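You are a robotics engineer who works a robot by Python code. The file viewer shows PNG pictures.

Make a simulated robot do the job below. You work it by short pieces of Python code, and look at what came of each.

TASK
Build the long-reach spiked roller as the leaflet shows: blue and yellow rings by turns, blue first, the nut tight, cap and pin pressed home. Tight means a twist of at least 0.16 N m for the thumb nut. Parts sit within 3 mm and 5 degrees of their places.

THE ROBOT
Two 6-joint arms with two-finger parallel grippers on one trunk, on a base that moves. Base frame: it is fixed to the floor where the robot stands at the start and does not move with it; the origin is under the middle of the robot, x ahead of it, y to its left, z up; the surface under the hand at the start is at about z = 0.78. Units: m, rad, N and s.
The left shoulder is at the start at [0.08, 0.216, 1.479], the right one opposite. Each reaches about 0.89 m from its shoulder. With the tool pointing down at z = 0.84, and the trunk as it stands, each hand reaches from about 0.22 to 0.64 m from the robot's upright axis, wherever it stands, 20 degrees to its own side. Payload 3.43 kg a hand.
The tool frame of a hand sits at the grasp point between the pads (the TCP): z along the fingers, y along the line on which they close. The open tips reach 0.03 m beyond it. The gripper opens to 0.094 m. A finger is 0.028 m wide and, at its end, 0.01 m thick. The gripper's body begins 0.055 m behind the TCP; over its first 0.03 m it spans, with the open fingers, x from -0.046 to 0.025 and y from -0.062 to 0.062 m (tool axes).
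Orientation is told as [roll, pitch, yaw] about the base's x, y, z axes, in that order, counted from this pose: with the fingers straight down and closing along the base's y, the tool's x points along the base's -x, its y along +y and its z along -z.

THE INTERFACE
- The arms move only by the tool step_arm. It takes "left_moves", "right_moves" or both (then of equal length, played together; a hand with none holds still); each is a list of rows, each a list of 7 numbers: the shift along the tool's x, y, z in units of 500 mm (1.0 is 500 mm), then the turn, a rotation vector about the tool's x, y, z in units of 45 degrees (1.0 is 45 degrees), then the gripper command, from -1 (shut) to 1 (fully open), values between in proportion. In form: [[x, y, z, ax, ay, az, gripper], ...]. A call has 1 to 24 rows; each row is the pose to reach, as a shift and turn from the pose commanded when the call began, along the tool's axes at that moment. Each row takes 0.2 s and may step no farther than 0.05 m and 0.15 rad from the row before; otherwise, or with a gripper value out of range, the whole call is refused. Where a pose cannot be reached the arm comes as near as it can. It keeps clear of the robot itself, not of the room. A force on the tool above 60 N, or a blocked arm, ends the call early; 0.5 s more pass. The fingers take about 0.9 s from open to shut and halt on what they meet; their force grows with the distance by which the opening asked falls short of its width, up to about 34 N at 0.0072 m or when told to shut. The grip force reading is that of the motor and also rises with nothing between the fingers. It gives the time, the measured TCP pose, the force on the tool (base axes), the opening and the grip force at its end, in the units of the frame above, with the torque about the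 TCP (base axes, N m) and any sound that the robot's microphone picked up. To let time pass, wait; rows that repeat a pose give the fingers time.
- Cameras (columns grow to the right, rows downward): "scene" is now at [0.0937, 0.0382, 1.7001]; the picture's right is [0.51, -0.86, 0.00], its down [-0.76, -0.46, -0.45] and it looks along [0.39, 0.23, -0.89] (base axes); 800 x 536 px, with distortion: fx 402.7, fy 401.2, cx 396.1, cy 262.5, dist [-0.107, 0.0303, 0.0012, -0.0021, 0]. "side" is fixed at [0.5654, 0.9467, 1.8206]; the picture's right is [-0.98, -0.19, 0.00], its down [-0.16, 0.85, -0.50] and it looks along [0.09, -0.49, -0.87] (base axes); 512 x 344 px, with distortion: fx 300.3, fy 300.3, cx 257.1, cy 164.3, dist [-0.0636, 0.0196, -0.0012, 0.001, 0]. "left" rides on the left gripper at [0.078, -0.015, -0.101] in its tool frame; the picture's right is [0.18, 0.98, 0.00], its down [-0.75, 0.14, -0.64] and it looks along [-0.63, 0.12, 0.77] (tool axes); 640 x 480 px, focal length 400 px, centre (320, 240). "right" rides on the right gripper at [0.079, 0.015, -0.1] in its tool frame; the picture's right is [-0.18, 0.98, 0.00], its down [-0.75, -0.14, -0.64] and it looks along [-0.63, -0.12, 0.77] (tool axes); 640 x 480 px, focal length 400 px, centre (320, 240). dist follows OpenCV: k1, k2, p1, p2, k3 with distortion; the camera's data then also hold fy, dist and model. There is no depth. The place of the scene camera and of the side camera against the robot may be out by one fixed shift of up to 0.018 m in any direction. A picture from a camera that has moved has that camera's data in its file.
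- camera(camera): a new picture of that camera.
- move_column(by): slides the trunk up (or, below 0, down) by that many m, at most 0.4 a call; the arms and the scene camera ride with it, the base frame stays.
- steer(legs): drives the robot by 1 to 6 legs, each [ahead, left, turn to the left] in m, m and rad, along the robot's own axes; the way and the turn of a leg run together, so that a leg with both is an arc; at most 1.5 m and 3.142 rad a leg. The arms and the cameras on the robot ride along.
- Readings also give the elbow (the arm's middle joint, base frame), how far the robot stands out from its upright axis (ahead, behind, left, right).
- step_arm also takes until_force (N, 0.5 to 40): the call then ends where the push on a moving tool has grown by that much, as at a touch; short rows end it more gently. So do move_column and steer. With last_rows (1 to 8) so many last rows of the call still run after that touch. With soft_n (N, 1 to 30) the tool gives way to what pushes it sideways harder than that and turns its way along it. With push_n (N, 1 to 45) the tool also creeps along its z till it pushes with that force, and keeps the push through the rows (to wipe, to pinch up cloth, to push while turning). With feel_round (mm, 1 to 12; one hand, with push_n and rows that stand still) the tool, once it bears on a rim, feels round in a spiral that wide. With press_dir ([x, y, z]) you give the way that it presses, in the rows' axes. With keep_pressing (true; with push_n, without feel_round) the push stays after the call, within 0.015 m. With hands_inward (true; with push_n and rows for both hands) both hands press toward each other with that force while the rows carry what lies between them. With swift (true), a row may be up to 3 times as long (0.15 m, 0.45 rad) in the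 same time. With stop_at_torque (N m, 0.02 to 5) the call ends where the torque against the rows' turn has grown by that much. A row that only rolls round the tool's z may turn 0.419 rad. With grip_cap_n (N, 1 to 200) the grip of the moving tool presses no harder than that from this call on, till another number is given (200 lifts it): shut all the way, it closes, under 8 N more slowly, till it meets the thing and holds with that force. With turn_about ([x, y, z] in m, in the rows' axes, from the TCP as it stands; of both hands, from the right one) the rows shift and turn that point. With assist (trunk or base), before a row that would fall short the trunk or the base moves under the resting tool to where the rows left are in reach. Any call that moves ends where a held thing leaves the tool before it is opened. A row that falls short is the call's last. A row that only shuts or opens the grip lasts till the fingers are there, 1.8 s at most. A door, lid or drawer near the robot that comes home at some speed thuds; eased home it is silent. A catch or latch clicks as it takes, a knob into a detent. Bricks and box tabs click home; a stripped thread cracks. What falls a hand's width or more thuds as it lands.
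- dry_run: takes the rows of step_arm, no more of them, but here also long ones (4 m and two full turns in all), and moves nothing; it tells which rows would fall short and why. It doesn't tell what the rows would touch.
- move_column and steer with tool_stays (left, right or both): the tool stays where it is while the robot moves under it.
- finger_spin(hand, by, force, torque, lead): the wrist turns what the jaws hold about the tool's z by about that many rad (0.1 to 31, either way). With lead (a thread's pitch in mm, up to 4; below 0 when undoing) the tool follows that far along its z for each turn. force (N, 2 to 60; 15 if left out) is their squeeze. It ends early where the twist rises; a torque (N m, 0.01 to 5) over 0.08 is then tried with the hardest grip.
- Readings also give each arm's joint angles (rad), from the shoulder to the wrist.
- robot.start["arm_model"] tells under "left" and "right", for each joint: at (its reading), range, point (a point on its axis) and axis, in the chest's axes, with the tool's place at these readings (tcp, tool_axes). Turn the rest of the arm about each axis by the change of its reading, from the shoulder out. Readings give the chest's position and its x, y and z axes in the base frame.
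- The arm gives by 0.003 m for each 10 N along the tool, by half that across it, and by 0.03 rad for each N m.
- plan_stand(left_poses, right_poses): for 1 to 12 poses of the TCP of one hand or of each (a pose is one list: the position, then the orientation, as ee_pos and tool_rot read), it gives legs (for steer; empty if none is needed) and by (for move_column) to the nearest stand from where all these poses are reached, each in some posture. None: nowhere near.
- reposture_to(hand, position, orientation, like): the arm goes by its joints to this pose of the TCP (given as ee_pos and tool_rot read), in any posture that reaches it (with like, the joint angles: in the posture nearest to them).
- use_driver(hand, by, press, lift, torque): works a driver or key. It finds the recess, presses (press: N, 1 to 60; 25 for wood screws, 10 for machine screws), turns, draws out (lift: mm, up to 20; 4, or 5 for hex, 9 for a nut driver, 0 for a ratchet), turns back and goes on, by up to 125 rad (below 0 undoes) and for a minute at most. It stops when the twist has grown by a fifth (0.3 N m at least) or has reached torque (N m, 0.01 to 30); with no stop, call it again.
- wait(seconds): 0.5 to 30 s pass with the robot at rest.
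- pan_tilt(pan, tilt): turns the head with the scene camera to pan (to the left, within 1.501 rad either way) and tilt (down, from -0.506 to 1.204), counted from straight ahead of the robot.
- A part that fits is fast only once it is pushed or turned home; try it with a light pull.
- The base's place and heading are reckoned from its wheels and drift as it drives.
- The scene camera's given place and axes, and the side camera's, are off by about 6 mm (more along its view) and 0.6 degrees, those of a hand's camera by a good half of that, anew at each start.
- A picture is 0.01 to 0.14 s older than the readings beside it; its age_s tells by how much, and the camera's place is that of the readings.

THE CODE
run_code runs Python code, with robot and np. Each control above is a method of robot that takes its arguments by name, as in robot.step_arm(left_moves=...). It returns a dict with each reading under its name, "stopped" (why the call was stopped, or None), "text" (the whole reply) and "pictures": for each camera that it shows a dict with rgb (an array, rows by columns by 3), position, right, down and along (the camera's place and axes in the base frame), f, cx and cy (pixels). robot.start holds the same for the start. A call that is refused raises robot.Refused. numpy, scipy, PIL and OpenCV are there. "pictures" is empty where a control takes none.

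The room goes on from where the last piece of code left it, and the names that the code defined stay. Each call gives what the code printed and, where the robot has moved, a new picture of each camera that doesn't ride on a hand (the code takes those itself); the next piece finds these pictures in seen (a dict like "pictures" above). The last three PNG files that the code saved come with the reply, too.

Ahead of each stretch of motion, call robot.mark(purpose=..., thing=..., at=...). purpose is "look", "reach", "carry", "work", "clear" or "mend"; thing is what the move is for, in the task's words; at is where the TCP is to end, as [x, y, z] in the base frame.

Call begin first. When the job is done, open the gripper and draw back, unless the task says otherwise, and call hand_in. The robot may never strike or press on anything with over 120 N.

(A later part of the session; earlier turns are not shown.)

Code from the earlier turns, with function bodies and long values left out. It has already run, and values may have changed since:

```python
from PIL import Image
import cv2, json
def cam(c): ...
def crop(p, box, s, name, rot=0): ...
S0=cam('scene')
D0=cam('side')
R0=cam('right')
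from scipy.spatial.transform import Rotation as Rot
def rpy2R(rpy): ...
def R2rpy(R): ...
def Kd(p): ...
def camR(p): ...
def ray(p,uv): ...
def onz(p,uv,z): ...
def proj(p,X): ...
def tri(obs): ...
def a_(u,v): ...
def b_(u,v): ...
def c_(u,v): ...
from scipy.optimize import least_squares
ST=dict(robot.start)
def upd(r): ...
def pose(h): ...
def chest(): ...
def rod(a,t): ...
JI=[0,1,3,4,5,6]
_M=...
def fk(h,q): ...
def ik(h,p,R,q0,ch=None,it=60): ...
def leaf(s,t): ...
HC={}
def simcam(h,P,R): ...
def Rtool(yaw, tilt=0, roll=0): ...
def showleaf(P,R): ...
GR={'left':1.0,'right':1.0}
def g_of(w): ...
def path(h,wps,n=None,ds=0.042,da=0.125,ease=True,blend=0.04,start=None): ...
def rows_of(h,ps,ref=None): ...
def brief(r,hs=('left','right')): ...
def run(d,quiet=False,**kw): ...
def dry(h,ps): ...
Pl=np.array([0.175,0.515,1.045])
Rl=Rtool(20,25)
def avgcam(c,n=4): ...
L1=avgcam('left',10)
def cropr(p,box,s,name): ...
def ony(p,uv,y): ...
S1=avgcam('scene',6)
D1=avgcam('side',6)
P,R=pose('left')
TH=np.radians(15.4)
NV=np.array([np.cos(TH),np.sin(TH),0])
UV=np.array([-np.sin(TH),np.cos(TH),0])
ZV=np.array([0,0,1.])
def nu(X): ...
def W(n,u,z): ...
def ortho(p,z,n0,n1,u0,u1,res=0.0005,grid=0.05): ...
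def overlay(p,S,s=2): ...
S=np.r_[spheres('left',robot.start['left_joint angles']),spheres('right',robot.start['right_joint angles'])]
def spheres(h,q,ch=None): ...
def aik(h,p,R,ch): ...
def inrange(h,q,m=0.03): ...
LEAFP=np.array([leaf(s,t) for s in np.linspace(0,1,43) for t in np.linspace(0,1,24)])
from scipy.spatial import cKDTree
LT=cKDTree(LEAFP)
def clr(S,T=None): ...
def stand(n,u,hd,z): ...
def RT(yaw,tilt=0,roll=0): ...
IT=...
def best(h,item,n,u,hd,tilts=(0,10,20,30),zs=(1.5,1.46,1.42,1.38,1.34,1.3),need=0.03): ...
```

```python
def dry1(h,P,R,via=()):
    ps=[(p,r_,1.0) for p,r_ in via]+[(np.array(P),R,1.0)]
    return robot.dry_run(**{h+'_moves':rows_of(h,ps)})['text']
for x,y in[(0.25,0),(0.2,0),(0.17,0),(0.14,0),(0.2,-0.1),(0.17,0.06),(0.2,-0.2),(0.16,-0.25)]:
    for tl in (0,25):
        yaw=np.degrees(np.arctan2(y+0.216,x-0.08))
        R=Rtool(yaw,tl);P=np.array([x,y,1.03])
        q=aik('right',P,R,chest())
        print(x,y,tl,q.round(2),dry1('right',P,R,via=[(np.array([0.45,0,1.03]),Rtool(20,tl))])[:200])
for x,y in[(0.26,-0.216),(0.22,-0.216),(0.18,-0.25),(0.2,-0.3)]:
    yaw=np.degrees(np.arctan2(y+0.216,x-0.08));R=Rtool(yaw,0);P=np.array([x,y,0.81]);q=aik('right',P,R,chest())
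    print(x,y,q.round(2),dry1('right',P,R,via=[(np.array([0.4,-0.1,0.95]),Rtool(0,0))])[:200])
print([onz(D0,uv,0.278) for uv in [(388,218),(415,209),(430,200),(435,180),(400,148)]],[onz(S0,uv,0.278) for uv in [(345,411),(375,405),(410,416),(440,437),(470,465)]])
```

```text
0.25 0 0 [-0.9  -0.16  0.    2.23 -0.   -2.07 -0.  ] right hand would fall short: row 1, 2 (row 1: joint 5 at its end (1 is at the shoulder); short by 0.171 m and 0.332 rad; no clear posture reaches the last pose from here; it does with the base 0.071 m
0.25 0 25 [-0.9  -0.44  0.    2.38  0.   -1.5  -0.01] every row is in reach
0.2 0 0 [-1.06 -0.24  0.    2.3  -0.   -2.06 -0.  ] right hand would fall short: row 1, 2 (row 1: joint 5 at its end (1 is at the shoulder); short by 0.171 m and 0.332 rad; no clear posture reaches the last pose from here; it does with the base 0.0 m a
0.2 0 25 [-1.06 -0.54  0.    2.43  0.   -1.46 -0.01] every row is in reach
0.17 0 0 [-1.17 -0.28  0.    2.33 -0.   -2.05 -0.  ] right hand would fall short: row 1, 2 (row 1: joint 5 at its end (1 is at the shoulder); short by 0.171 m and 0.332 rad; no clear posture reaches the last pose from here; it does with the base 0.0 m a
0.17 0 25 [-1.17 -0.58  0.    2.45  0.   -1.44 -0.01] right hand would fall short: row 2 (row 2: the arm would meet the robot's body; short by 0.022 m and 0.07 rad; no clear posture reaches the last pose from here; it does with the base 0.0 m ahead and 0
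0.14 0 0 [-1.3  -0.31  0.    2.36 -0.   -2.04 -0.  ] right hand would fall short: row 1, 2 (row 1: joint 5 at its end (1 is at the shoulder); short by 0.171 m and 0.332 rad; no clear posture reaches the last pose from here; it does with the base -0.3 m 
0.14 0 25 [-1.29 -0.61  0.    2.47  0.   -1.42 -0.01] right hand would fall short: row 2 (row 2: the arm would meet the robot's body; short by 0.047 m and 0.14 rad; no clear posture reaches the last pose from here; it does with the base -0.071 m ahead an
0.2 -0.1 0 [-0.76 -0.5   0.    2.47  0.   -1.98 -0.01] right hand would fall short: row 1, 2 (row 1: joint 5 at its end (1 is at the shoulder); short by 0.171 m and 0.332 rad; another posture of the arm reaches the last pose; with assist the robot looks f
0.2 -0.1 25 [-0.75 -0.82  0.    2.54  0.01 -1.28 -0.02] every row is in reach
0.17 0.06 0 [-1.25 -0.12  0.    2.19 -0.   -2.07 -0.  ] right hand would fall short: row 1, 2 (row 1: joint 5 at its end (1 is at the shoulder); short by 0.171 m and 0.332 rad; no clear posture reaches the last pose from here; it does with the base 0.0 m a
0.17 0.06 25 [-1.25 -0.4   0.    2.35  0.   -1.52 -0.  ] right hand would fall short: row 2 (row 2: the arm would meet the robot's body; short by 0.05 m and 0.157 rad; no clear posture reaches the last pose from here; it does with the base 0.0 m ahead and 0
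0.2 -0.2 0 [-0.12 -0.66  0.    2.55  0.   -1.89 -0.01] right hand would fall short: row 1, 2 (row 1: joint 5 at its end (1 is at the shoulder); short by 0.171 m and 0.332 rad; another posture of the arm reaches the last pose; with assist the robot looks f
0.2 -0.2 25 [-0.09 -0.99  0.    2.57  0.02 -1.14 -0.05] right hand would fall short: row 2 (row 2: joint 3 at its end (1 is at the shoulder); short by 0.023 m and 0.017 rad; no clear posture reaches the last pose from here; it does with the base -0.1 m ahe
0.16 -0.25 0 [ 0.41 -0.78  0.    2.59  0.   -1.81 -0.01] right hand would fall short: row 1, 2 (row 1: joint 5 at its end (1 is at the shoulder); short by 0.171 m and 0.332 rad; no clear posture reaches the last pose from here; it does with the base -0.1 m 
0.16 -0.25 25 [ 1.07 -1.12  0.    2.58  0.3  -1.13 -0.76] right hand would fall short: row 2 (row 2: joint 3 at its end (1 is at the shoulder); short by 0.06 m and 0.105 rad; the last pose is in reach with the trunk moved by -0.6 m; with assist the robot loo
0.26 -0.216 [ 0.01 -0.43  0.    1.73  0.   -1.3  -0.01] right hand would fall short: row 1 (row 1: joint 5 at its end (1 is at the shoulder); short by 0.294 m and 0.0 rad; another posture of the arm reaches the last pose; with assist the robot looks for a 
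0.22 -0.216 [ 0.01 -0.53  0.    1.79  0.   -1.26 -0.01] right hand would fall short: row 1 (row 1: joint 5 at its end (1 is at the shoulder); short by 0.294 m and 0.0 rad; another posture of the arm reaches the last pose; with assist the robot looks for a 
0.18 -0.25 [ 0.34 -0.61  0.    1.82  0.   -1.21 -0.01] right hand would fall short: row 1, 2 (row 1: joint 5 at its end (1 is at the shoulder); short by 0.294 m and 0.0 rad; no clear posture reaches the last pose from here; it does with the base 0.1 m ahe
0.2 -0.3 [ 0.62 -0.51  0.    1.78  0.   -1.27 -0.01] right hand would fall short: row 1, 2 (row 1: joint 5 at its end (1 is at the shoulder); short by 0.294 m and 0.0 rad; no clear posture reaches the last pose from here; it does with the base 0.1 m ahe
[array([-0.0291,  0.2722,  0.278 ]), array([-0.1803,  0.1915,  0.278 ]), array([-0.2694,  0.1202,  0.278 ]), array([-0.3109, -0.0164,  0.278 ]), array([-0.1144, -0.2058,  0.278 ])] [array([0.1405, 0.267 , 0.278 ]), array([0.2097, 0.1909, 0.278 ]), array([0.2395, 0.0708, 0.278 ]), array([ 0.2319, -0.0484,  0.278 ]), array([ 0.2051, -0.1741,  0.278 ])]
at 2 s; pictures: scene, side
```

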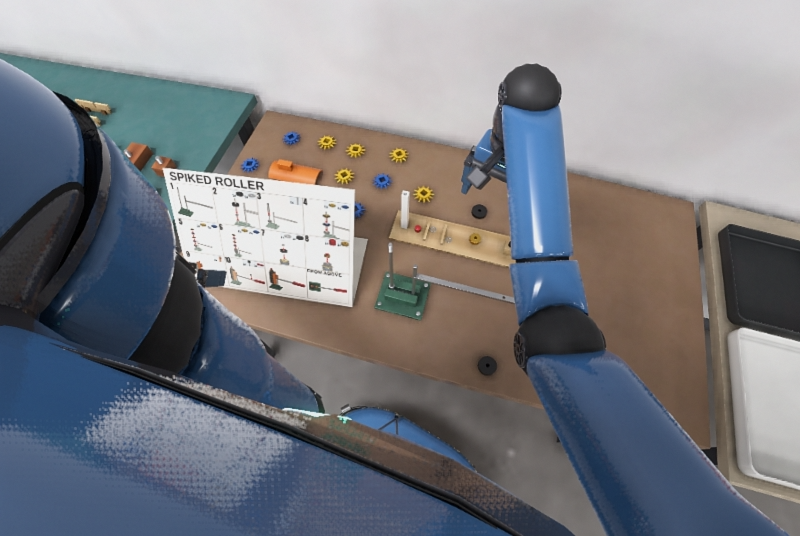

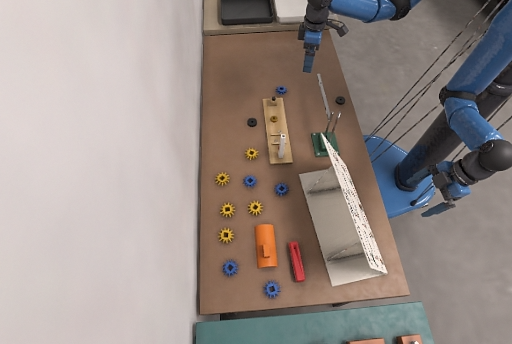

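```python
import time
def planar(sh,wr):
    # returns elbow, forearm points, j2+j4 for shoulder sh and wrist wr (world)
    w=wr-sh;r=np.hypot(w[0],w[1]);D=np.linalg.norm(w);L1,L2=0.36434,0.3197
    if D>0.681: return None
    e=np.pi-np.arccos((L1*L1+L2*L2-D*D)/(2*L1*L2));a=np.arctan2(r,-w[2])-np.arccos((L1*L1+D*D-L2*L2)/(2*L1*D))
    rad=np.array([w[0],w[1],0])/r;f=a+e+0.1158;fd=np.sin(f)*rad-np.cos(f)*ZV
    el=sh+L1*(np.sin(a)*rad-np.cos(a)*ZV)
    S=np.r_[np.c_[wr-np.outer(np.linspace(0,0.28,15),fd),np.r_[[0.04]*10,[0.044]*5]],[[*el,0.055]]]
    return S,fd
def evalpick(shn,shu,it,tilt,Dmax=0.675,zmax=1.50):
    az=np.degrees(np.arctan2(it[1]-shu,it[0]-shn));R=RT(az,tilt)
    wr=W(*it,0.79)-R@[0,0,0.227];r=np.linalg.norm((wr-W(shn,shu,0))[:2])
    if r>0.63: return -1,0
    z=min(zmax,wr[2]+np.sqrt(Dmax**2-r*r));S,fd=planar(W(shn,shu,z),wr)
    return clr(S),z
ns=np.arange(0.24,0.47,0.04);us=np.arange(0.6,-0.25,-0.06)
for k in['B3','B2','Y3','Y2','Y1','B1','B4','handle']:
  for tl in ((-15,0,15) if k in('B3','Y3','B4','handle') else (0,15)):
    print(k,tl,'  u=',' '.join(f'{u:4.2f}' for u in us))
    for n in ns[::-1]: print(f'   n={n:.2f} ',' '.join(f'{int(1000*evalpick(n,u,IT[k],tl)[0]):4d}' if evalpick(n,u,IT[k],tl)[0]>-1 else '   .' for u in us))
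print('max TCP z with trunk 1.505')
for tl in(0,5,10,15,20):
    o=[]
    for d in(0.25,0.3,0.35,0.4,0.45,0.5,0.55,0.6):
        zz=np.nan
        for z in np.arange(0.95,1.3,0.005):
            q=aik('right',np.array([0.08+d,-0.216,z]),Rtool(0,tl),(np.array([0,0,1.505]),np.eye(3)))
            if q is not None and inrange('right',q,0.015): zz=z
        o.append(round(float(zz),3))
    print(tl,o)
```

```text
-18  -27  -28  -32  -31  -32  -27  -23    0   29   45   53   66    .
   n=0.36     3  -12  -24  -25  -29  -30  -27  -22  -16    3   24   29   39   55    .
   n=0.32    20   -2  -15  -19  -23  -23  -20  -13   -1   10    7   13   27    .    .
   n=0.28    12   16    1   -6  -11  -10   -6    5    4   -5  -10    0   21    .    .
   n=0.24    -5    0    3    6    6    4    1   -3  -10  -22  -27   -6    .    .    .
Y2 0   u= 0.60 0.54 0.48 0.42 0.36 0.30 0.24 0.18 0.12 0.06 0.00 -0.06 -0.12 -0.18 -0.24
   n=0.44   111  112   81   63   54   53   61   81   89   84   85   89    .    .    .
   n=0.40    89   90   90   90   88   86   81   75   67   62   62   64    .    .    .
   n=0.36    64   67   67   67   66   63   58   51   44   37   33    .    .    .    .
   n=0.32    31   41   45   44   42   39   34   29   17    2    .    .    .    .    .
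   n=0.28     .    4   12   17   18   15    7   -5    .    .    .    .    .    .    .
   n=0.24     .    .    .    .    .    .    .    .    .    .    .    .    .    .    .
Y2 15   u= 0.60 0.54 0.48 0.42 0.36 0.30 0.24 0.18 0.12 0.06 0.00 -0.06 -0.12 -0.18 -0.24
   n=0.44    66   37   18    6    1    1    4   13   35   74   84   94  107  125    .
   n=0.40    77   57   34   20   15   15   20   34   61   58   63   75   92    .    .
   n=0.36    53   57   61   50   42   42   53   47   38   34   41   58    .    .    .
   n=0.32    29   33   37   39   39   36   32   24   13    9   22   45    .    .    .
   n=0.28     4    6   10   14   14   12    7   -1  -13  -14   11    .    .    .    .
   n=0.24   -25  -18  -18  -15  -13  -15  -21  -32  -37    .    .    .    .    .    .
Y1 0   u= 0.60 0.54 0.48 0.42 0.36 0.30 0.24 0.18 0.12 0.06 0.00 -0.06 -0.12 -0.18 -0.24
   n=0.44   116   91   77   73   77   93  103   96   89   71   57    .    .    .    .
   n=0.40   101  101   99   97   93   88   81   75   60   43    .    .    .    .    .
   n=0.36    80   79   77   74   70   65   60   46   29    .    .    .    .    .    .
   n=0.32    51   55   55   52   48   41   28   13    .    .    .    .    .    .    .
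   n=0.28    16   20   21   19   13    4    .    .    .    .    .    .    .    .    .
   n=0.24     .    .    .    .    .    .    .    .    .    .    .    .    .    .    .
Y1 15   u= 0.60 0.54 0.48 0.42 0.36 0.30 0.24 0.18 0.12 0.06 0.00 -0.06 -0.12 -0.18 -0.24
   n=0.44    42   25   14   11   13   21   36   65   73   63   59   56    .    .    .
   n=0.40    61   41   30   27   30   42   67   61   50   41   31    .    .    .    .
   n=0.36    66   67   65   61   61   55   47   37   27   17    0    .    .    .    .
   n=0.32    42   43   43   41   37   31   22   13    5  -17    .    .    .    .    .
   n=0.28    16   17   17   15   11    4   -3  -10  -28    .    .    .    .    .    .
   n=0.24    -4   -8   -9  -12  -16  -21  -21    .    .    .    .    .    .    .    .
B1 0   u= 0.60 0.54 0.48 0.42 0.36 0.30 0.24 0.18 0.12 0.06 0.00 -0.06 -0.12 -0.18 -0.24
   n=0.44    74   68   71   83  109  105   97   83   66    .    .    .    .    .    .
   n=0.40   105   99  101   96   90   83   73   55    .    .    .    .    .    .    .
   n=0.36    85   83   79   74   68   59   42    .    .    .    .    .    .    .    .
   n=0.32    63   60   57   52   41   26    .    .    .    .    .    .    .    .    .
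   n=0.28    33   32   27   18    5    .    .    .    .    .    .    .    .    .    .
   n=0.24    -3   -5    .    .    .    .    .    .    .    .    .    .    .    .    .
B1 15   u= 0.60 0.54 0.48 0.42 0.36 0.30 0.24 0.18 0.12 0.06 0.00 -0.06 -0.12 -0.18 -0.24
   n=0.44    14    9   10   17   31   54   82   73   65   45    .    .    .    .    .
   n=0.40    26   22   24   33   52   70   60   50   38   17    .    .    .    .    .
   n=0.36    53   48   53   64   56   47   37   29    7    .    .    .    .    .    .
   n=0.32    52   50   47   41   32   22   13   -1    .    .    .    .    .    .    .
   n=0.28    27   25   21   15    6   -1  -11    .    .    .    .    .    .    .    .
   n=0.24     0   -2   -6  -12  -18  -24    .    .    .    .    .    .    .    .    .
B4 -15   u= 0.60 0.54 0.48 0.42 0.36 0.30 0.24 0.18 0.12 0.06 0.00 -0.06 -0.12 -0.18 -0.24
   n=0.44     5    9   21   42   81   69   55   34    .    .    .    .    .    .    .
   n=0.40    16   21   36   65   63   48   36    8    .    .    .    .    .    .    .
   n=0.36    38   46   65   54   41   27    7    .    .    .    .    .    .    .    .
   n=0.32    56   51   42   31   17    7    .    .    .    .    .    .    .    .    .
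   n=0.28    31   26   17    6   -4  -28    .    .    .    .    .    .    .    .    .
   n=0.24     4    0   -9  -18  -32    .    .    .    .    .    .    .    .    .    .
B4 0   u= 0.60 0.54 0.48 0.42 0.36 0.30 0.24 0.18 0.12 0.06 0.00 -0.06 -0.12 -0.18 -0.24
   n=0.44   -16  -16  -11   -3   12   41   62   42   27    .    .    .    .    .    .
   n=0.40   -14  -13   -7    3   22   59   41   20    0    .    .    .    .    .    .
   n=0.36    -8   -5    0   15   43   39   20   -2    .    .    .    .    .    .    .
   n=0.32     4    7   17   40   34   19   -3  -22    .    .    .    .    .    .    .
   n=0.28    25   33   34   26   14   -3  -30    .    .    .    .    .    .    .    .
   n=0.24    25   21   15    5   -7  -29    .    .    .    .    .    .    .    .    .
B4 15   u= 0.60 0.54 0.48 0.42 0.36 0.30 0.24 0.18 0.12 0.06 0.00 -0.06 -0.12 -0.18 -0.24
   n=0.44   -28  -29  -29  -25  -18   -3   21   44   25    5    .    .    .    .    .
   n=0.40   -31  -30  -28  -26  -16    0   33   26    4  -14    .    .    .    .    .
   n=0.36   -30  -29  -25  -23  -11   11   23    7  -17  -33    .    .    .    .    .
   n=0.32   -26  -25  -21  -15    0   17    6  -11  -35    .    .    .    .    .    .
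   n=0.28   -19  -17  -11    0   11    1  -11  -31  -36    .    .    .    .    .    .
   n=0.24    -5   -1   10    6   -3  -15  -30  -40    .    .    .    .    .    .    .
handle -15   u= 0.60 0.54 0.48 0.42 0.36 0.30 0.24 0.18 0.12 0.06 0.00 -0.06 -0.12 -0.18 -0.24
   n=0.44   -27  -29  -26  -23  -14    1   32   29    4  -16    .    .    .    .    .
   n=0.40   -27  -28  -26  -21  -11    7   31   13  -14    .    .    .    .    .    .
   n=0.36   -25  -26  -24  -16   -3   22   16   -2  -34    .    .    .    .    .    .
   n=0.32   -18  -19  -16   -7   11   16    0  -21  -37    .    .    .    .    .    .
   n=0.28    -6   -6   -1   13   11    0  -16  -40    .    .    .    .    .    .    .
   n=0.24    15   14   11    4   -4  -17  -35  -37    .    .    .    .    .    .    .
handle 0   u= 0.60 0.54 0.48 0.42 0.36 0.30 0.24 0.18 0.12 0.06 0.00 -0.06 -0.12 -0.18 -0.24
   n=0.44   -31  -34  -30  -32  -28  -25  -12   10   21    1  -31    .    .    .    .
   n=0.40   -33  -35  -33  -33  -29  -22  -11   17    7  -14  -39    .    .    .    .
   n=0.36   -33  -36  -36  -30  -30  -19   -3   12   -5  -28    .    .    .    .    .
   n=0.32   -34  -37  -33  -29  -26  -15    7    0  -20  -39    .    .    .    .    .
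   n=0.28   -33  -34  -33  -28  -18   -3   -1  -12  -33    .    .    .    .    .    .
   n=0.24   -27  -28  -26  -19   -7   -3  -13  -26  -35    .    .    .    .    .    .
handle 15   u= 0.60 0.54 0.48 0.42 0.36 0.30 0.24 0.18 0.12 0.06 0.00 -0.06 -0.12 -0.18 -0.24
   n=0.44   -32  -30  -36  -30  -31  -34  -34  -23   -2    4  -14  -37    .    .    .
   n=0.40   -32  -29  -33  -35  -37  -31  -34  -25   -1   -7  -28  -37    .    .    .
   n=0.36   -31  -28  -30  -36  -31  -33  -34  -25   -9  -19  -38    .    .    .    .
   n=0.32   -30  -29  -30  -34  -34  -33  -36  -19  -20  -31  -36    .    .    .    .
   n=0.28   -29  -29  -29  -32  -35  -30  -33  -23  -30  -32  -35    .    .    .    .
   n=0.24   -29  -29  -29  -33  -35  -35  -25  -32  -32  -33    .    .    .    .    .
max TCP z with trunk 1.505
0 [1.035, 1.03, 1.03, 1.04, 1.06, 1.085, 1.125, 1.18]
5 [1.06, 1.055, 1.06, 1.065, 1.085, 1.11, 1.145, 1.195]
10 [1.09, 1.085, 1.085, 1.095, 1.11, 1.13, 1.165, 1.215]
15 [1.115, 1.115, 1.115, 1.12, 1.135, 1.16, 1.19, 1.24]
20 [1.105, 1.14, 1.14, 1.15, 1.165, 1.185, 1.22, 1.265]
at 2 s; pictures: none, as the robot has not moved
```

```python
print('legs',onz(S0,(557,440),0.0),nu(onz(S0,(557,440),0.0)),nu(onz(S0,(272,345),0.0)))
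LOG=[]
def fkw(h,r=None):
    r=r or ST
    t,R,_,_=fk(h,r[h+'_joint angles']);C=np.array(r['chest axes']).T
    return C@t+np.array(r['chest position']),C@R
CMD={'left':(Pl.copy(),Rl.copy()),'right':pose('right')}
def shot(h,n=3,tag=''):
    p=avgcam(h,n);p['hand']=h;p['tcp']=pose(h);p['fk']=fkw(h);p['cmd']=CMD[h];p['tag']=tag;p['open']=ST[h+'_opening'];p['stand']=STAND
    p['q']=np.array(ST[h+'_joint angles'])
    LOG.append(p);return p
STAND=0
def run(d,quiet=False,**kw):
    n=max(len(v) for v in d.values())
    d={h:list(v)+[v[-1]]*(n-len(v)) for h,v in d.items()}
    k=int(np.ceil(n/24));cuts=np.linspace(0,n,k+1).round().astype(int)
    for i in range(k):
        a={h+'_moves':rows_of(h,v[cuts[i]:cuts[i+1]],CMD[h]) for h,v in d.items()}
        r=upd(robot.step_arm(**a,**kw))
        for h,v in d.items():
            GR[h]=v[cuts[i+1]-1][2];CMD[h]=v[cuts[i+1]-1][:2]
            if r['stopped'] or any(x in kw for x in('push_n','soft_n')): CMD[h]=pose(h)
        if r['stopped']: break
    if not quiet: brief(r,tuple(d))
    return r
def mk(h,wps,**kw): return path(h,wps,start=CMD[h],**kw)
def check(h,ps,ch=None,T=None):
    ch=ch or chest();m=9;worst=None;qs=[]
    for i,(P,R,g) in enumerate(ps):
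        q=aik(h,P,R,ch)
        if q is None or not inrange(h,q,0.01): print('row',i,'out of range',q);continue
        c=clr(spheres(h,q,ch),T);qs.append(q)
        if c<m:m=c;worst=i
    print('rows',len(ps),'leaflet clearance',round(m,3),'at',worst,'max dq',abs(np.diff(qs,axis=0)).max().round(2) if len(qs)>1 else 0,'q_end',qs[-1].round(2))
def leg_to(n,u,hd):
    x,y,th=ST['robot x, y, heading'];T=W(n,u,0)[:2];t=TH+np.radians(hd)-th
    d=Rot.from_euler('z',-th).as_matrix()[:2,:2]@(T-[x,y])
    V=np.eye(2) if abs(t)<1e-4 else np.array([[np.sin(t),np.cos(t)-1],[1-np.cos(t),np.sin(t)]])/t
    a=np.linalg.solve(V,d);return [float(a[0]),float(a[1]),float(t)]
def along_leg(leg,s):
    x,y,th=ST['robot x, y, heading'];t=leg[2]*s
    V=np.eye(2) if abs(t)<1e-4 else np.array([[np.sin(t),np.cos(t)-1],[1-np.cos(t),np.sin(t)]])/t
    d=Rot.from_euler('z',th).as_matrix()[:2,:2]@V@(np.array(leg[:2])*s)
    return np.array([x+d[0],y+d[1],ST['chest position'][2]]),Rot.from_euler('z',th+t).as_matrix()
P1=W(0.57,-0.02,0.995);R1=RT(90,0)
ps=mk('right',[(P1,R1,g_of(0.045))]);check('right',ps)
leg=leg_to(0.12,-0.236,40);print(leg)
for s in(0,.25,.5,.75,1): print(s,nu(along_leg(leg,s)[0]),aik('right',P1,R1,along_leg(leg,s)).round(2))
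print(robot.dry_run(right_moves=rows_of('right',ps,CMD['right']))['text'])
```

```text
legs [ 0.4817 -0.4788  0.    ] [ 0.3373 -0.5895  0.    ] [0.3999 0.6535 0.    ]
rows 17 leaflet clearance 0.191 at 11 max dq 0.11 q_end [-0.63  0.74  0.    0.84  0.   -1.58 -1.21]
[0.06941954427914207, -0.26639893426709715, 0.9669124056048586]
0 [0.0002 0.     1.4795] [-0.63  0.74  0.    0.84  0.   -1.57 -1.21]
0.25 [ 0.0076 -0.0682  1.4795] [-0.53  0.6   0.    1.07  0.   -1.68 -1.07]
0.5 [ 0.031  -0.1327  1.4795] [-0.42  0.47  0.    1.3   0.   -1.77 -0.94]
0.75 [ 0.0692 -0.1898  1.4795] [-0.32  0.33  0.    1.52  0.   -1.85 -0.79]
1 [ 0.12   -0.236   1.4795] [-0.22  0.18  0.    1.73  0.   -1.91 -0.65]
every row is in reach
at 2 s; pictures: scene, side
```

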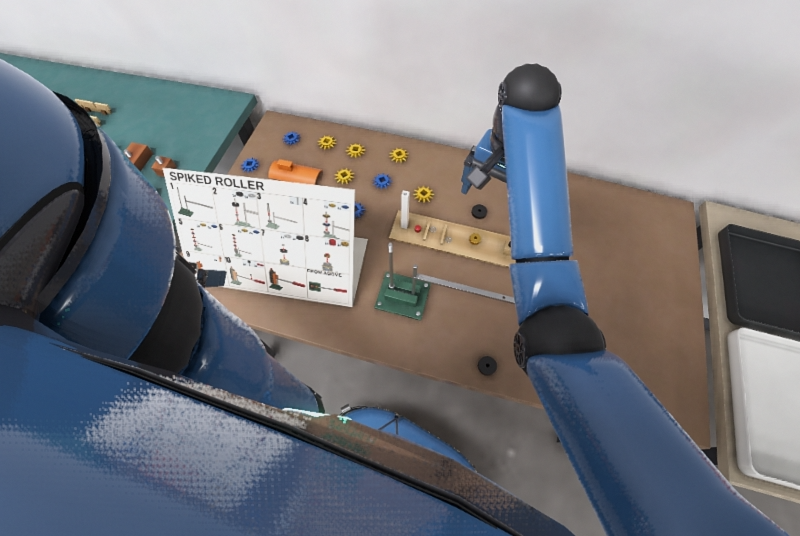

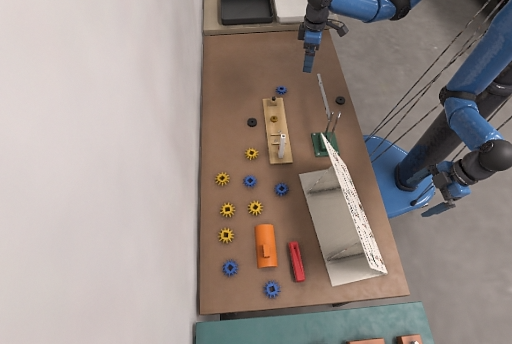

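```python
A0=shot('right',4,'start')
robot.mark(purpose='reach',thing='washer',at=P1.tolist())
ps=mk('right',[(P1,R1,1.0)])
run({'right':ps})
A1=shot('right',4,'stop1')
r=upd(robot.steer(legs=[leg],tool_stays='right'));brief(r);print(r['robot x, y, heading'],r['chest position'],r['stands out'])
STAND=1
for h in CMD: CMD[h]=pose(h)
A2=shot('right',4,'stop1b')
Image.fromarray(np.hstack([A1['rgb'][::-1,::-1],A2['rgb'][::-1,::-1]])).save('a.png')
```

```text
t 5.8 stopped: None
  right [0.5545, 0.1313, 0.9948] [  0.3   0.3 105.3] F [0.0, -1.4, -0.1] T [0.01, -0.04, -0.01] open 0.0942 ff 0.0
  >> ["right joints allow a turn about the tool's z of: [4.189, -1.745]"]
t 13.9 stopped: None
  left [-0.1488, 0.2378, 1.0458] [  0.1 -25.   75.6] F [0.0, 1.1, 0.2] T [0.01, 0.0, 0.02] open 0.0941 ff 0.1
  right [0.5531, 0.1305, 0.9955] [  0.2   0.2 105.3] F [0.0, 0.6, 0.6] T [0.02, 0.04, -0.01] open 0.0942 ff 0.1
[0.1786, -0.1986, 0.969] [0.1778, -0.1974, 1.48] [0.54, 0.37, 0.578, 0.372]
at 14 s; pictures: scene, side, a.png
```

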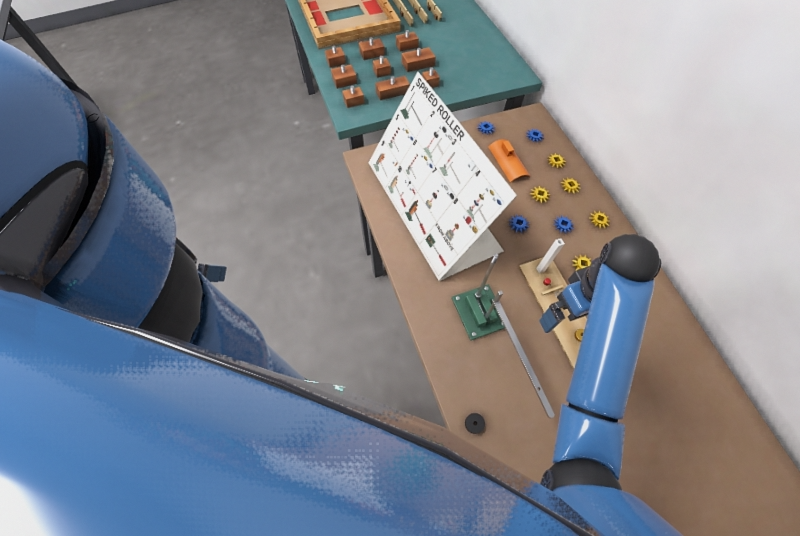

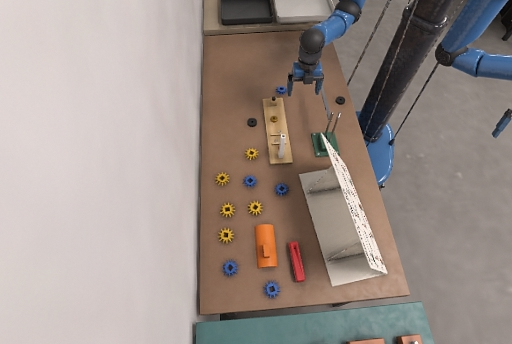

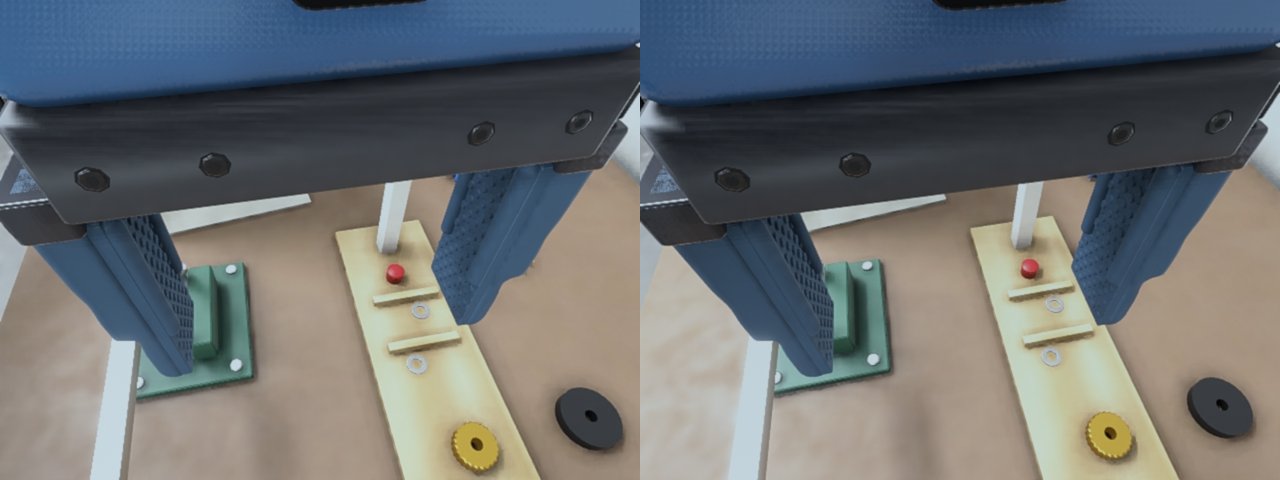

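```python
def relpose(A,B): return A[1].T@(B[0]-A[0]),Rot.from_matrix(A[1].T@B[1]).as_rotvec()
def consist(p):
    c=(p['position'],camR(p));out=[]
    for k in('tcp','fk','cmd'):
        t=p[k][1].T@(c[0]-p[k][0]);rv=Rot.from_matrix((p[k][1].T@c[1])@HC[p['hand']][1].T).as_rotvec()
        out.append(f"{k} {np.round(t*1000,1)} {np.round(rv*1000,1)}")
    print(p['tag'],' | '.join(out))
for p in LOG: consist(p)
def zoom(p,c,w,s,pts=(),rot=False):
    """crop centred on pixel c, half width w, scale s, with pixel-coordinate ticks"""
    x0=int(round(c[0]))-w;y0=int(round(c[1]))-w
    M=np.array([[s,0,-x0*s+(s-1)/2],[0,s,-y0*s+(s-1)/2]],float)
    im=cv2.warpAffine(p['rgb'],M,(2*w*s,2*w*s),flags=cv2.INTER_CUBIC)
    st=5 if w<=20 else 10 if w<=50 else 20
    for x in range((x0//st+1)*st,x0+2*w,st):
        X=int((x-x0)*s+(s-1)/2);cv2.line(im,(X,0),(X,8),(255,0,0),1);cv2.putText(im,str(x),(X-12,20),0,0.35,(255,0,0),1)
    for y in range((y0//st+1)*st,y0+2*w,st):
        Y=int((y-y0)*s+(s-1)/2);cv2.line(im,(0,Y),(8,Y),(255,0,0),1);cv2.putText(im,str(y),(10,Y+4),0,0.35,(255,0,0),1)
    for q in pts:
        Q=M@[q[0],q[1],1]
        if abs(Q).max()<1e4: cv2.circle(im,(int(round(Q[0]*8)),int(round(Q[1]*8))),8,(0,255,0),-1,cv2.LINE_AA,3)
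    return im
def sv(ims,name='a.png',cols=None):
    if isinstance(ims,np.ndarray): ims=[ims]
    cols=cols or len(ims);H=max(i.shape[0] for i in ims);Wd=max(i.shape[1] for i in ims)
    ims=[np.pad(i,((0,H-i.shape[0]),(0,Wd-i.shape[1]),(0,0))) for i in ims]
    while len(ims)%cols: ims.append(ims[0]*0)
    Image.fromarray(np.vstack([np.hstack(ims[i:i+cols]) for i in range(0,len(ims),cols)])).save(name)
sv([zoom(A0,(435,50),45,6),zoom(A1,(220,142),45,6),zoom(A2,(226,149),45,6)])
```

```text
start tcp [  77.9   14.4 -101. ] [0.1 0.2 0. ] | fk [  77.3   13.5 -100. ] [-1.9 -0.6 -2.1] | cmd [  77.9   14.4 -101. ] [0.1 0.2 0. ]
stop1 tcp [  78.    14.5 -101.2] [ 0.  -1.4 -3.3] | fk [  79.7   14.  -100.3] [-0.8 -0.6 -3.4] | cmd [  78.    14.6 -101.6] [-6.   4.6 -1.7]
stop1b tcp [  78.5   15.3 -100.1] [-1.9 -1.7 -1.4] | fk [ 78.   15.9 -99.9] [-2.8 -3.3  0.4] | cmd [  78.5   15.3 -100.1] [-1.9 -1.7 -1.4]
at 14 s; pictures: a.png
```

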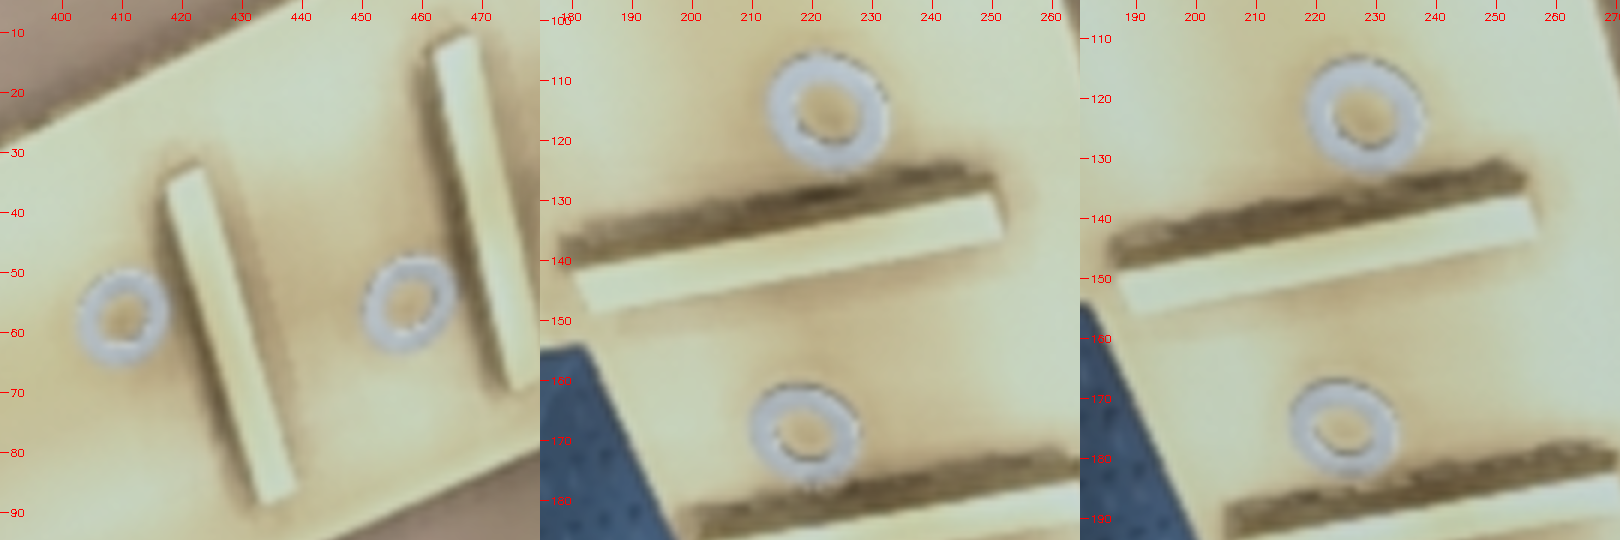

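```python
from scipy.ndimage import map_coordinates, gaussian_filter1d
def basis(nrm):
    nrm=np.array(nrm,float);a=NV-nrm*(NV@nrm);a/=np.linalg.norm(a);return a,np.cross(nrm,a)
def rays(p,uv):
    K,d=Kd(p);n=cv2.undistortPointsIter(np.array(uv,float).reshape(-1,1,2),K,d,None,None,(3,50,1e-9))[:,0]
    return np.c_[n,np.ones(len(n))]@camR(p).T
def onplane(p,uv,X0,nrm=ZV):
    v=rays(p,uv);o=p['position'];return o+v*(((X0-o)@nrm)/(v@nrm))[:,None]
def chan(p,w):
    return p['rgb'].astype(float)@np.array(w,float)
def edges(p,A,B,w=None,sign=0,sig=0.6):
    """strongest edge on each pixel segment A[i]->B[i]"""
    m=max(9,int(np.linalg.norm(B-A,axis=1).max()*5));t=np.linspace(0,1,m)
    U=A[:,None]+(B-A)[:,None]*t[None,:,None];step=np.linalg.norm(B-A,axis=1).mean()/m
    if w is None:
        G=np.sqrt(sum(gaussian_filter1d(map_coordinates(p['rgb'][...,c].astype(float),[U[...,1],U[...,0]],order=3,mode='nearest'),sig/step,axis=1,order=1,mode='nearest')**2 for c in range(3)))
    else:
        G=gaussian_filter1d(map_coordinates(chan(p,w),[U[...,1],U[...,0]],order=3,mode='nearest'),sig/step,axis=1,order=1,mode='nearest');G=abs(G) if sign==0 else G*sign
    k=np.clip(G.argmax(1),1,m-2);i=np.arange(len(A));a,b,c=G[i,k-1],G[i,k],G[i,k+1]
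    off=np.clip(0.5*(a-c)/np.where(abs(a-2*b+c)<1e-9,-1e-9,a-2*b+c),-1,1)
    return A+(B-A)*((k+off)/(m-1))[:,None],b/step
def circ(p,X,r,dr=0.0015,w=None,sign=0,nrm=ZV,ang=None,fixr=False,it=3):
    X=np.array(X,float);a,b=basis(nrm);th=np.radians(np.arange(0,360,5) if ang is None else ang);D=np.outer(np.cos(th),a)+np.outer(np.sin(th),b)
    for k in range(it):
        E,s=edges(p,proj(p,X+D*(r-dr)),proj(p,X+D*(r+dr)),w,sign)
        Q=onplane(p,E,X,nrm)-X;Q=np.c_[Q@a,Q@b];wt=np.clip(s/np.median(s),0,1)
        f=least_squares(lambda v:wt*(np.linalg.norm(Q-v[:2],axis=1)-(r if fixr else v[2]))*1e3,[0,0,r],loss='cauchy',f_scale=0.12,x_scale=1e-3)
        X=X+f.x[0]*a+f.x[1]*b
        if not fixr: r=f.x[2]
        dr=max(dr*0.7,0.0007)
    return dict(X=X,r=r,uv=proj(p,X),E=E,res=np.median(abs(f.fun)),ang=r/np.linalg.norm(X-p['position']))
WB=(-1,0,1)
OB={}
ims=[]
for nm,lst in dict(w2=[(A0,(410.3,57.3)),(A1,(222.6,115.2)),(A2,(228.2,122.6))],w1=[(A0,(458,55)),(A1,(218.8,168.8)),(A2,(224.8,175))]).items():
    for p,uv in lst:
        c=circ(p,onz(p,uv,0.792),0.008,w=WB,sign=-1);OB.setdefault(nm,[]).append((p,c['uv'],c));print(nm,nu(c['X']),round(c['r'],5),round(c['res'],3));ims.append(zoom(p,uv,16,10,c['E']))
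    X,e=tri([(o[0],o[1]) for o in OB[nm][:2]]);print(nu(X),e,[o[2]['ang']*np.linalg.norm(X-o[0]['position']) for o in OB[nm]])
sv(ims,cols=3)
```

```text
w2 [0.644  0.0184 0.792 ] 0.00791 0.01
w2 [0.653  0.0104 0.792 ] 0.00786 0.015
w2 [0.6484 0.0167 0.792 ] 0.00781 0.014
[0.6589 0.0209 0.7604] [np.float64(0.003961610624258978), np.float64(0.003961610624259154)] [np.float64(0.00850536329748769), np.float64(0.008642721555911647), np.float64(0.008564521341604972)]
w1 [0.6633 0.0633 0.792 ] 0.00795 0.015
w1 [0.6721 0.0551 0.792 ] 0.00783 0.019
w1 [0.667  0.0614 0.792 ] 0.00786 0.019
[0.6784 0.0683 0.7641] [np.float64(0.004098851773893298), np.float64(0.0040988517738932955)] [np.float64(0.008476635729982984), np.float64(0.00851405999804304), np.float64(0.008510042113267731)]
at 14 s; pictures: a.png
```

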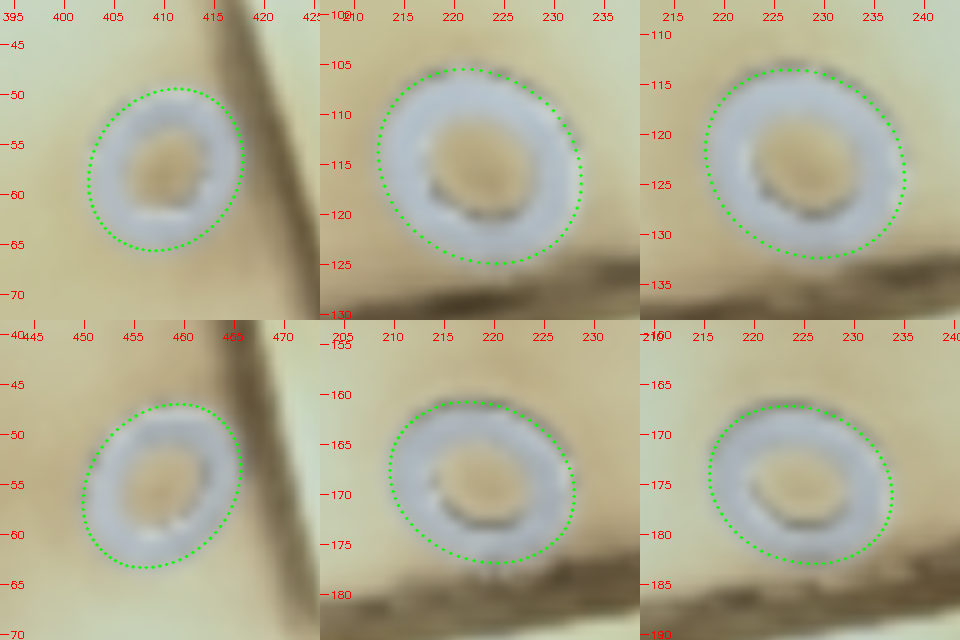

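```python
def toolcam(p,hc=None):
    c,C=hc or HC[p['hand']];q=dict(p);q.update(position=c,right=C[:,0],down=C[:,1],along=C[:,2]);return q
def fingerpts(w):
    return np.array([[x,s*w/2,z] for s in(-1,1) for x in(-0.014,0.014) for z in(0.03,0.02,0.01,0,-0.01,-0.02,-0.03)])
tp=proj(toolcam(A2),fingerpts(0.0942))
sv([zoom(A2,(140,230),100,4,tp),zoom(A2,(520,185),100,4,tp)],'a.png')
Lq=shot('left',4,'park');tp=proj(toolcam(Lq),fingerpts(0.0941))
sv([zoom(Lq,(120,205),100,4,tp),zoom(Lq,(500,250),100,4,tp)],'b.png')
```

```text
at 14 s; pictures: a.png, b.png
```

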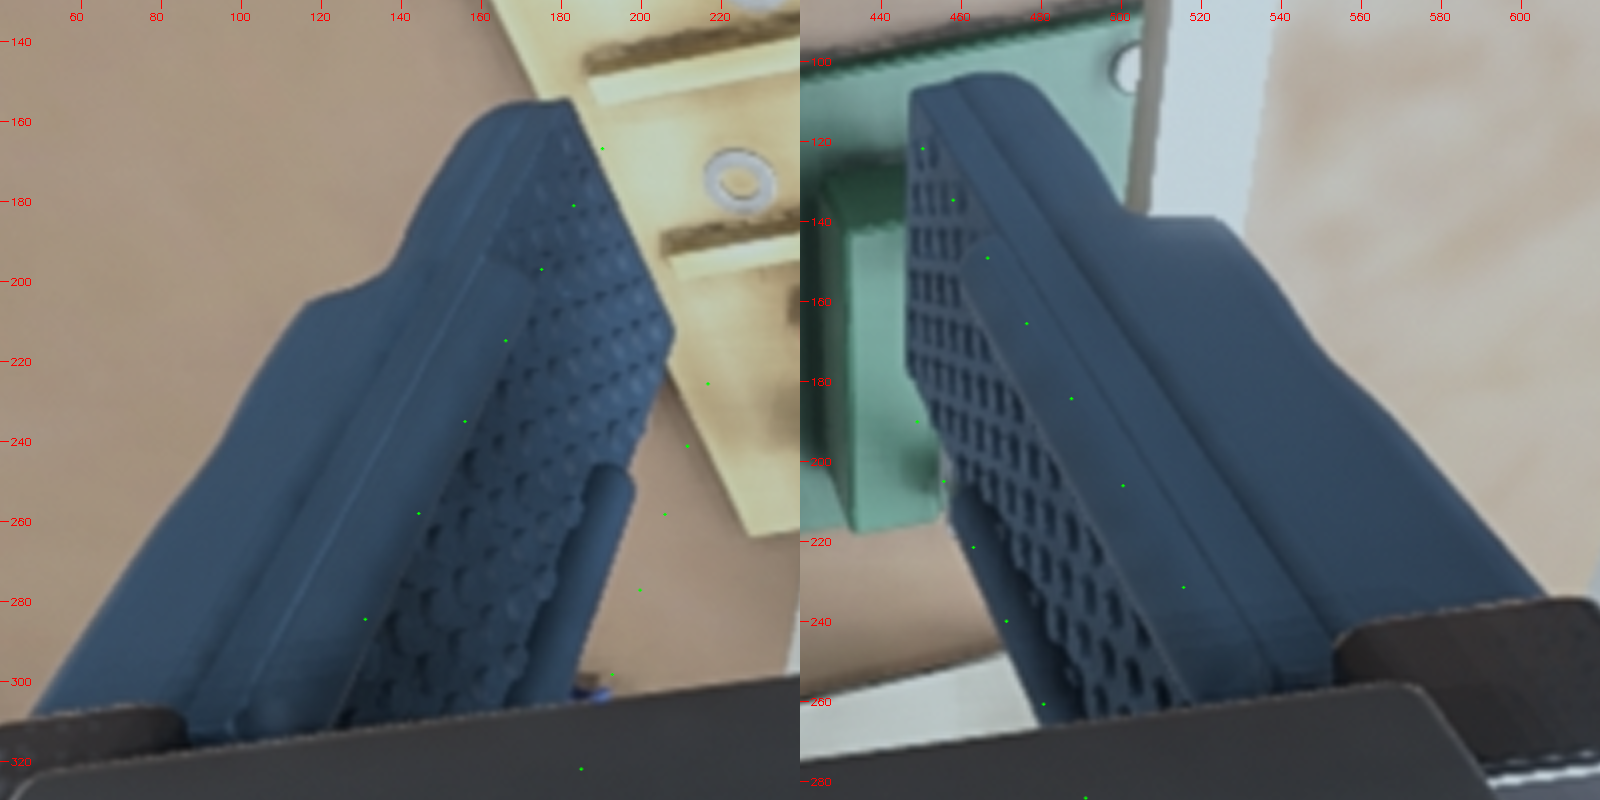

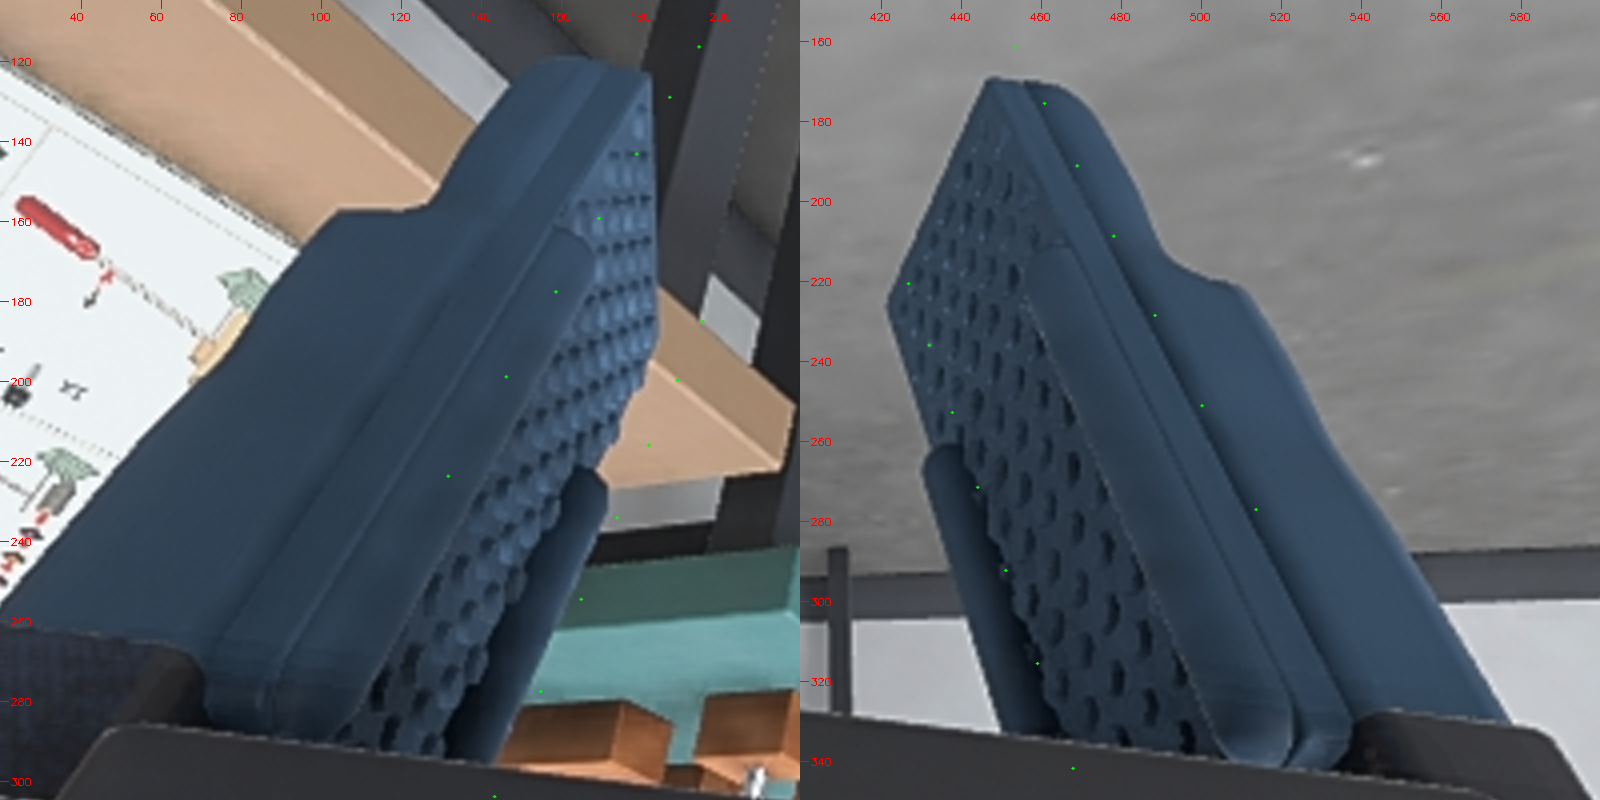

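```python
NOM={'left':(np.array([0.0775,-0.015,-0.1008]),HC['left'][1]),'right':(np.array([0.0785,0.0149,-0.1003]),HC['right'][1])}
FO=[]  # finger corner obs: (hand, opening, side, xsign, uv)
for s,xs,uv in[(-1,1,(182.5,154.5)),(-1,-1,(208.8,213)),(1,1,(447.3,106.8)),(1,-1,(446.4,178))]: FO.append(('right',0.0942,s,xs,uv))
for s,xs,uv in[(-1,1,(182.6,123)),(-1,-1,(184.2,187)),(1,1,(447,168.8)),(1,-1,(421.5,225.5))]: FO.append(('left',0.0941,s,xs,uv))
PO=[]  # point obs: (picture, name, uv, sigma)
for nm in('w1','w2'):
    for p,uv,c in OB[nm]: PO.append((p,nm,uv,0.2))
def addc(p,nm,X,r,sig=0.25,**kw):
    c=circ(p,X,r,**kw);PO[:]=[o for o in PO if not(o[0] is p and o[1]==nm)];PO.append((p,nm,c['uv'],sig));return c
ims=[]
for p,uv in[(A0,(360,100.5)),(A1,(162,35)),(A2,(168,45))]:
    c=addc(p,'nut',onz(p,uv,0.803),0.004,dr=0.002,w=(1,1,0),sign=1);print(nu(c['X']),c['r']);ims.append(zoom(p,uv,30,6,c['E']))
for p,uv in[(A0,(390.5,165.5)),(A1,(48,64)),(A2,(57,75))]:
    c=addc(p,'blk1',onz(p,uv,0.793),0.004,dr=0.002,w=(1,1,1),sign=1);print(nu(c['X']),c['r']);ims.append(zoom(p,uv,30,6,c['E']))
sv(ims,cols=3)
```

```text
[ 0.6611 -0.0458  0.803 ] 0.0037951425686698803
[ 0.6702 -0.0535  0.803 ] 0.00394419031123503
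[ 0.6663 -0.0469  0.803 ] 0.0039202692925142104
[ 0.7532 -0.0424  0.793 ] 0.003668352356505524
[ 0.7629 -0.0499  0.793 ] 0.004018217389815063
[ 0.7584 -0.0424  0.793 ] 0.004010917274334292
at 14 s; pictures: a.png
```

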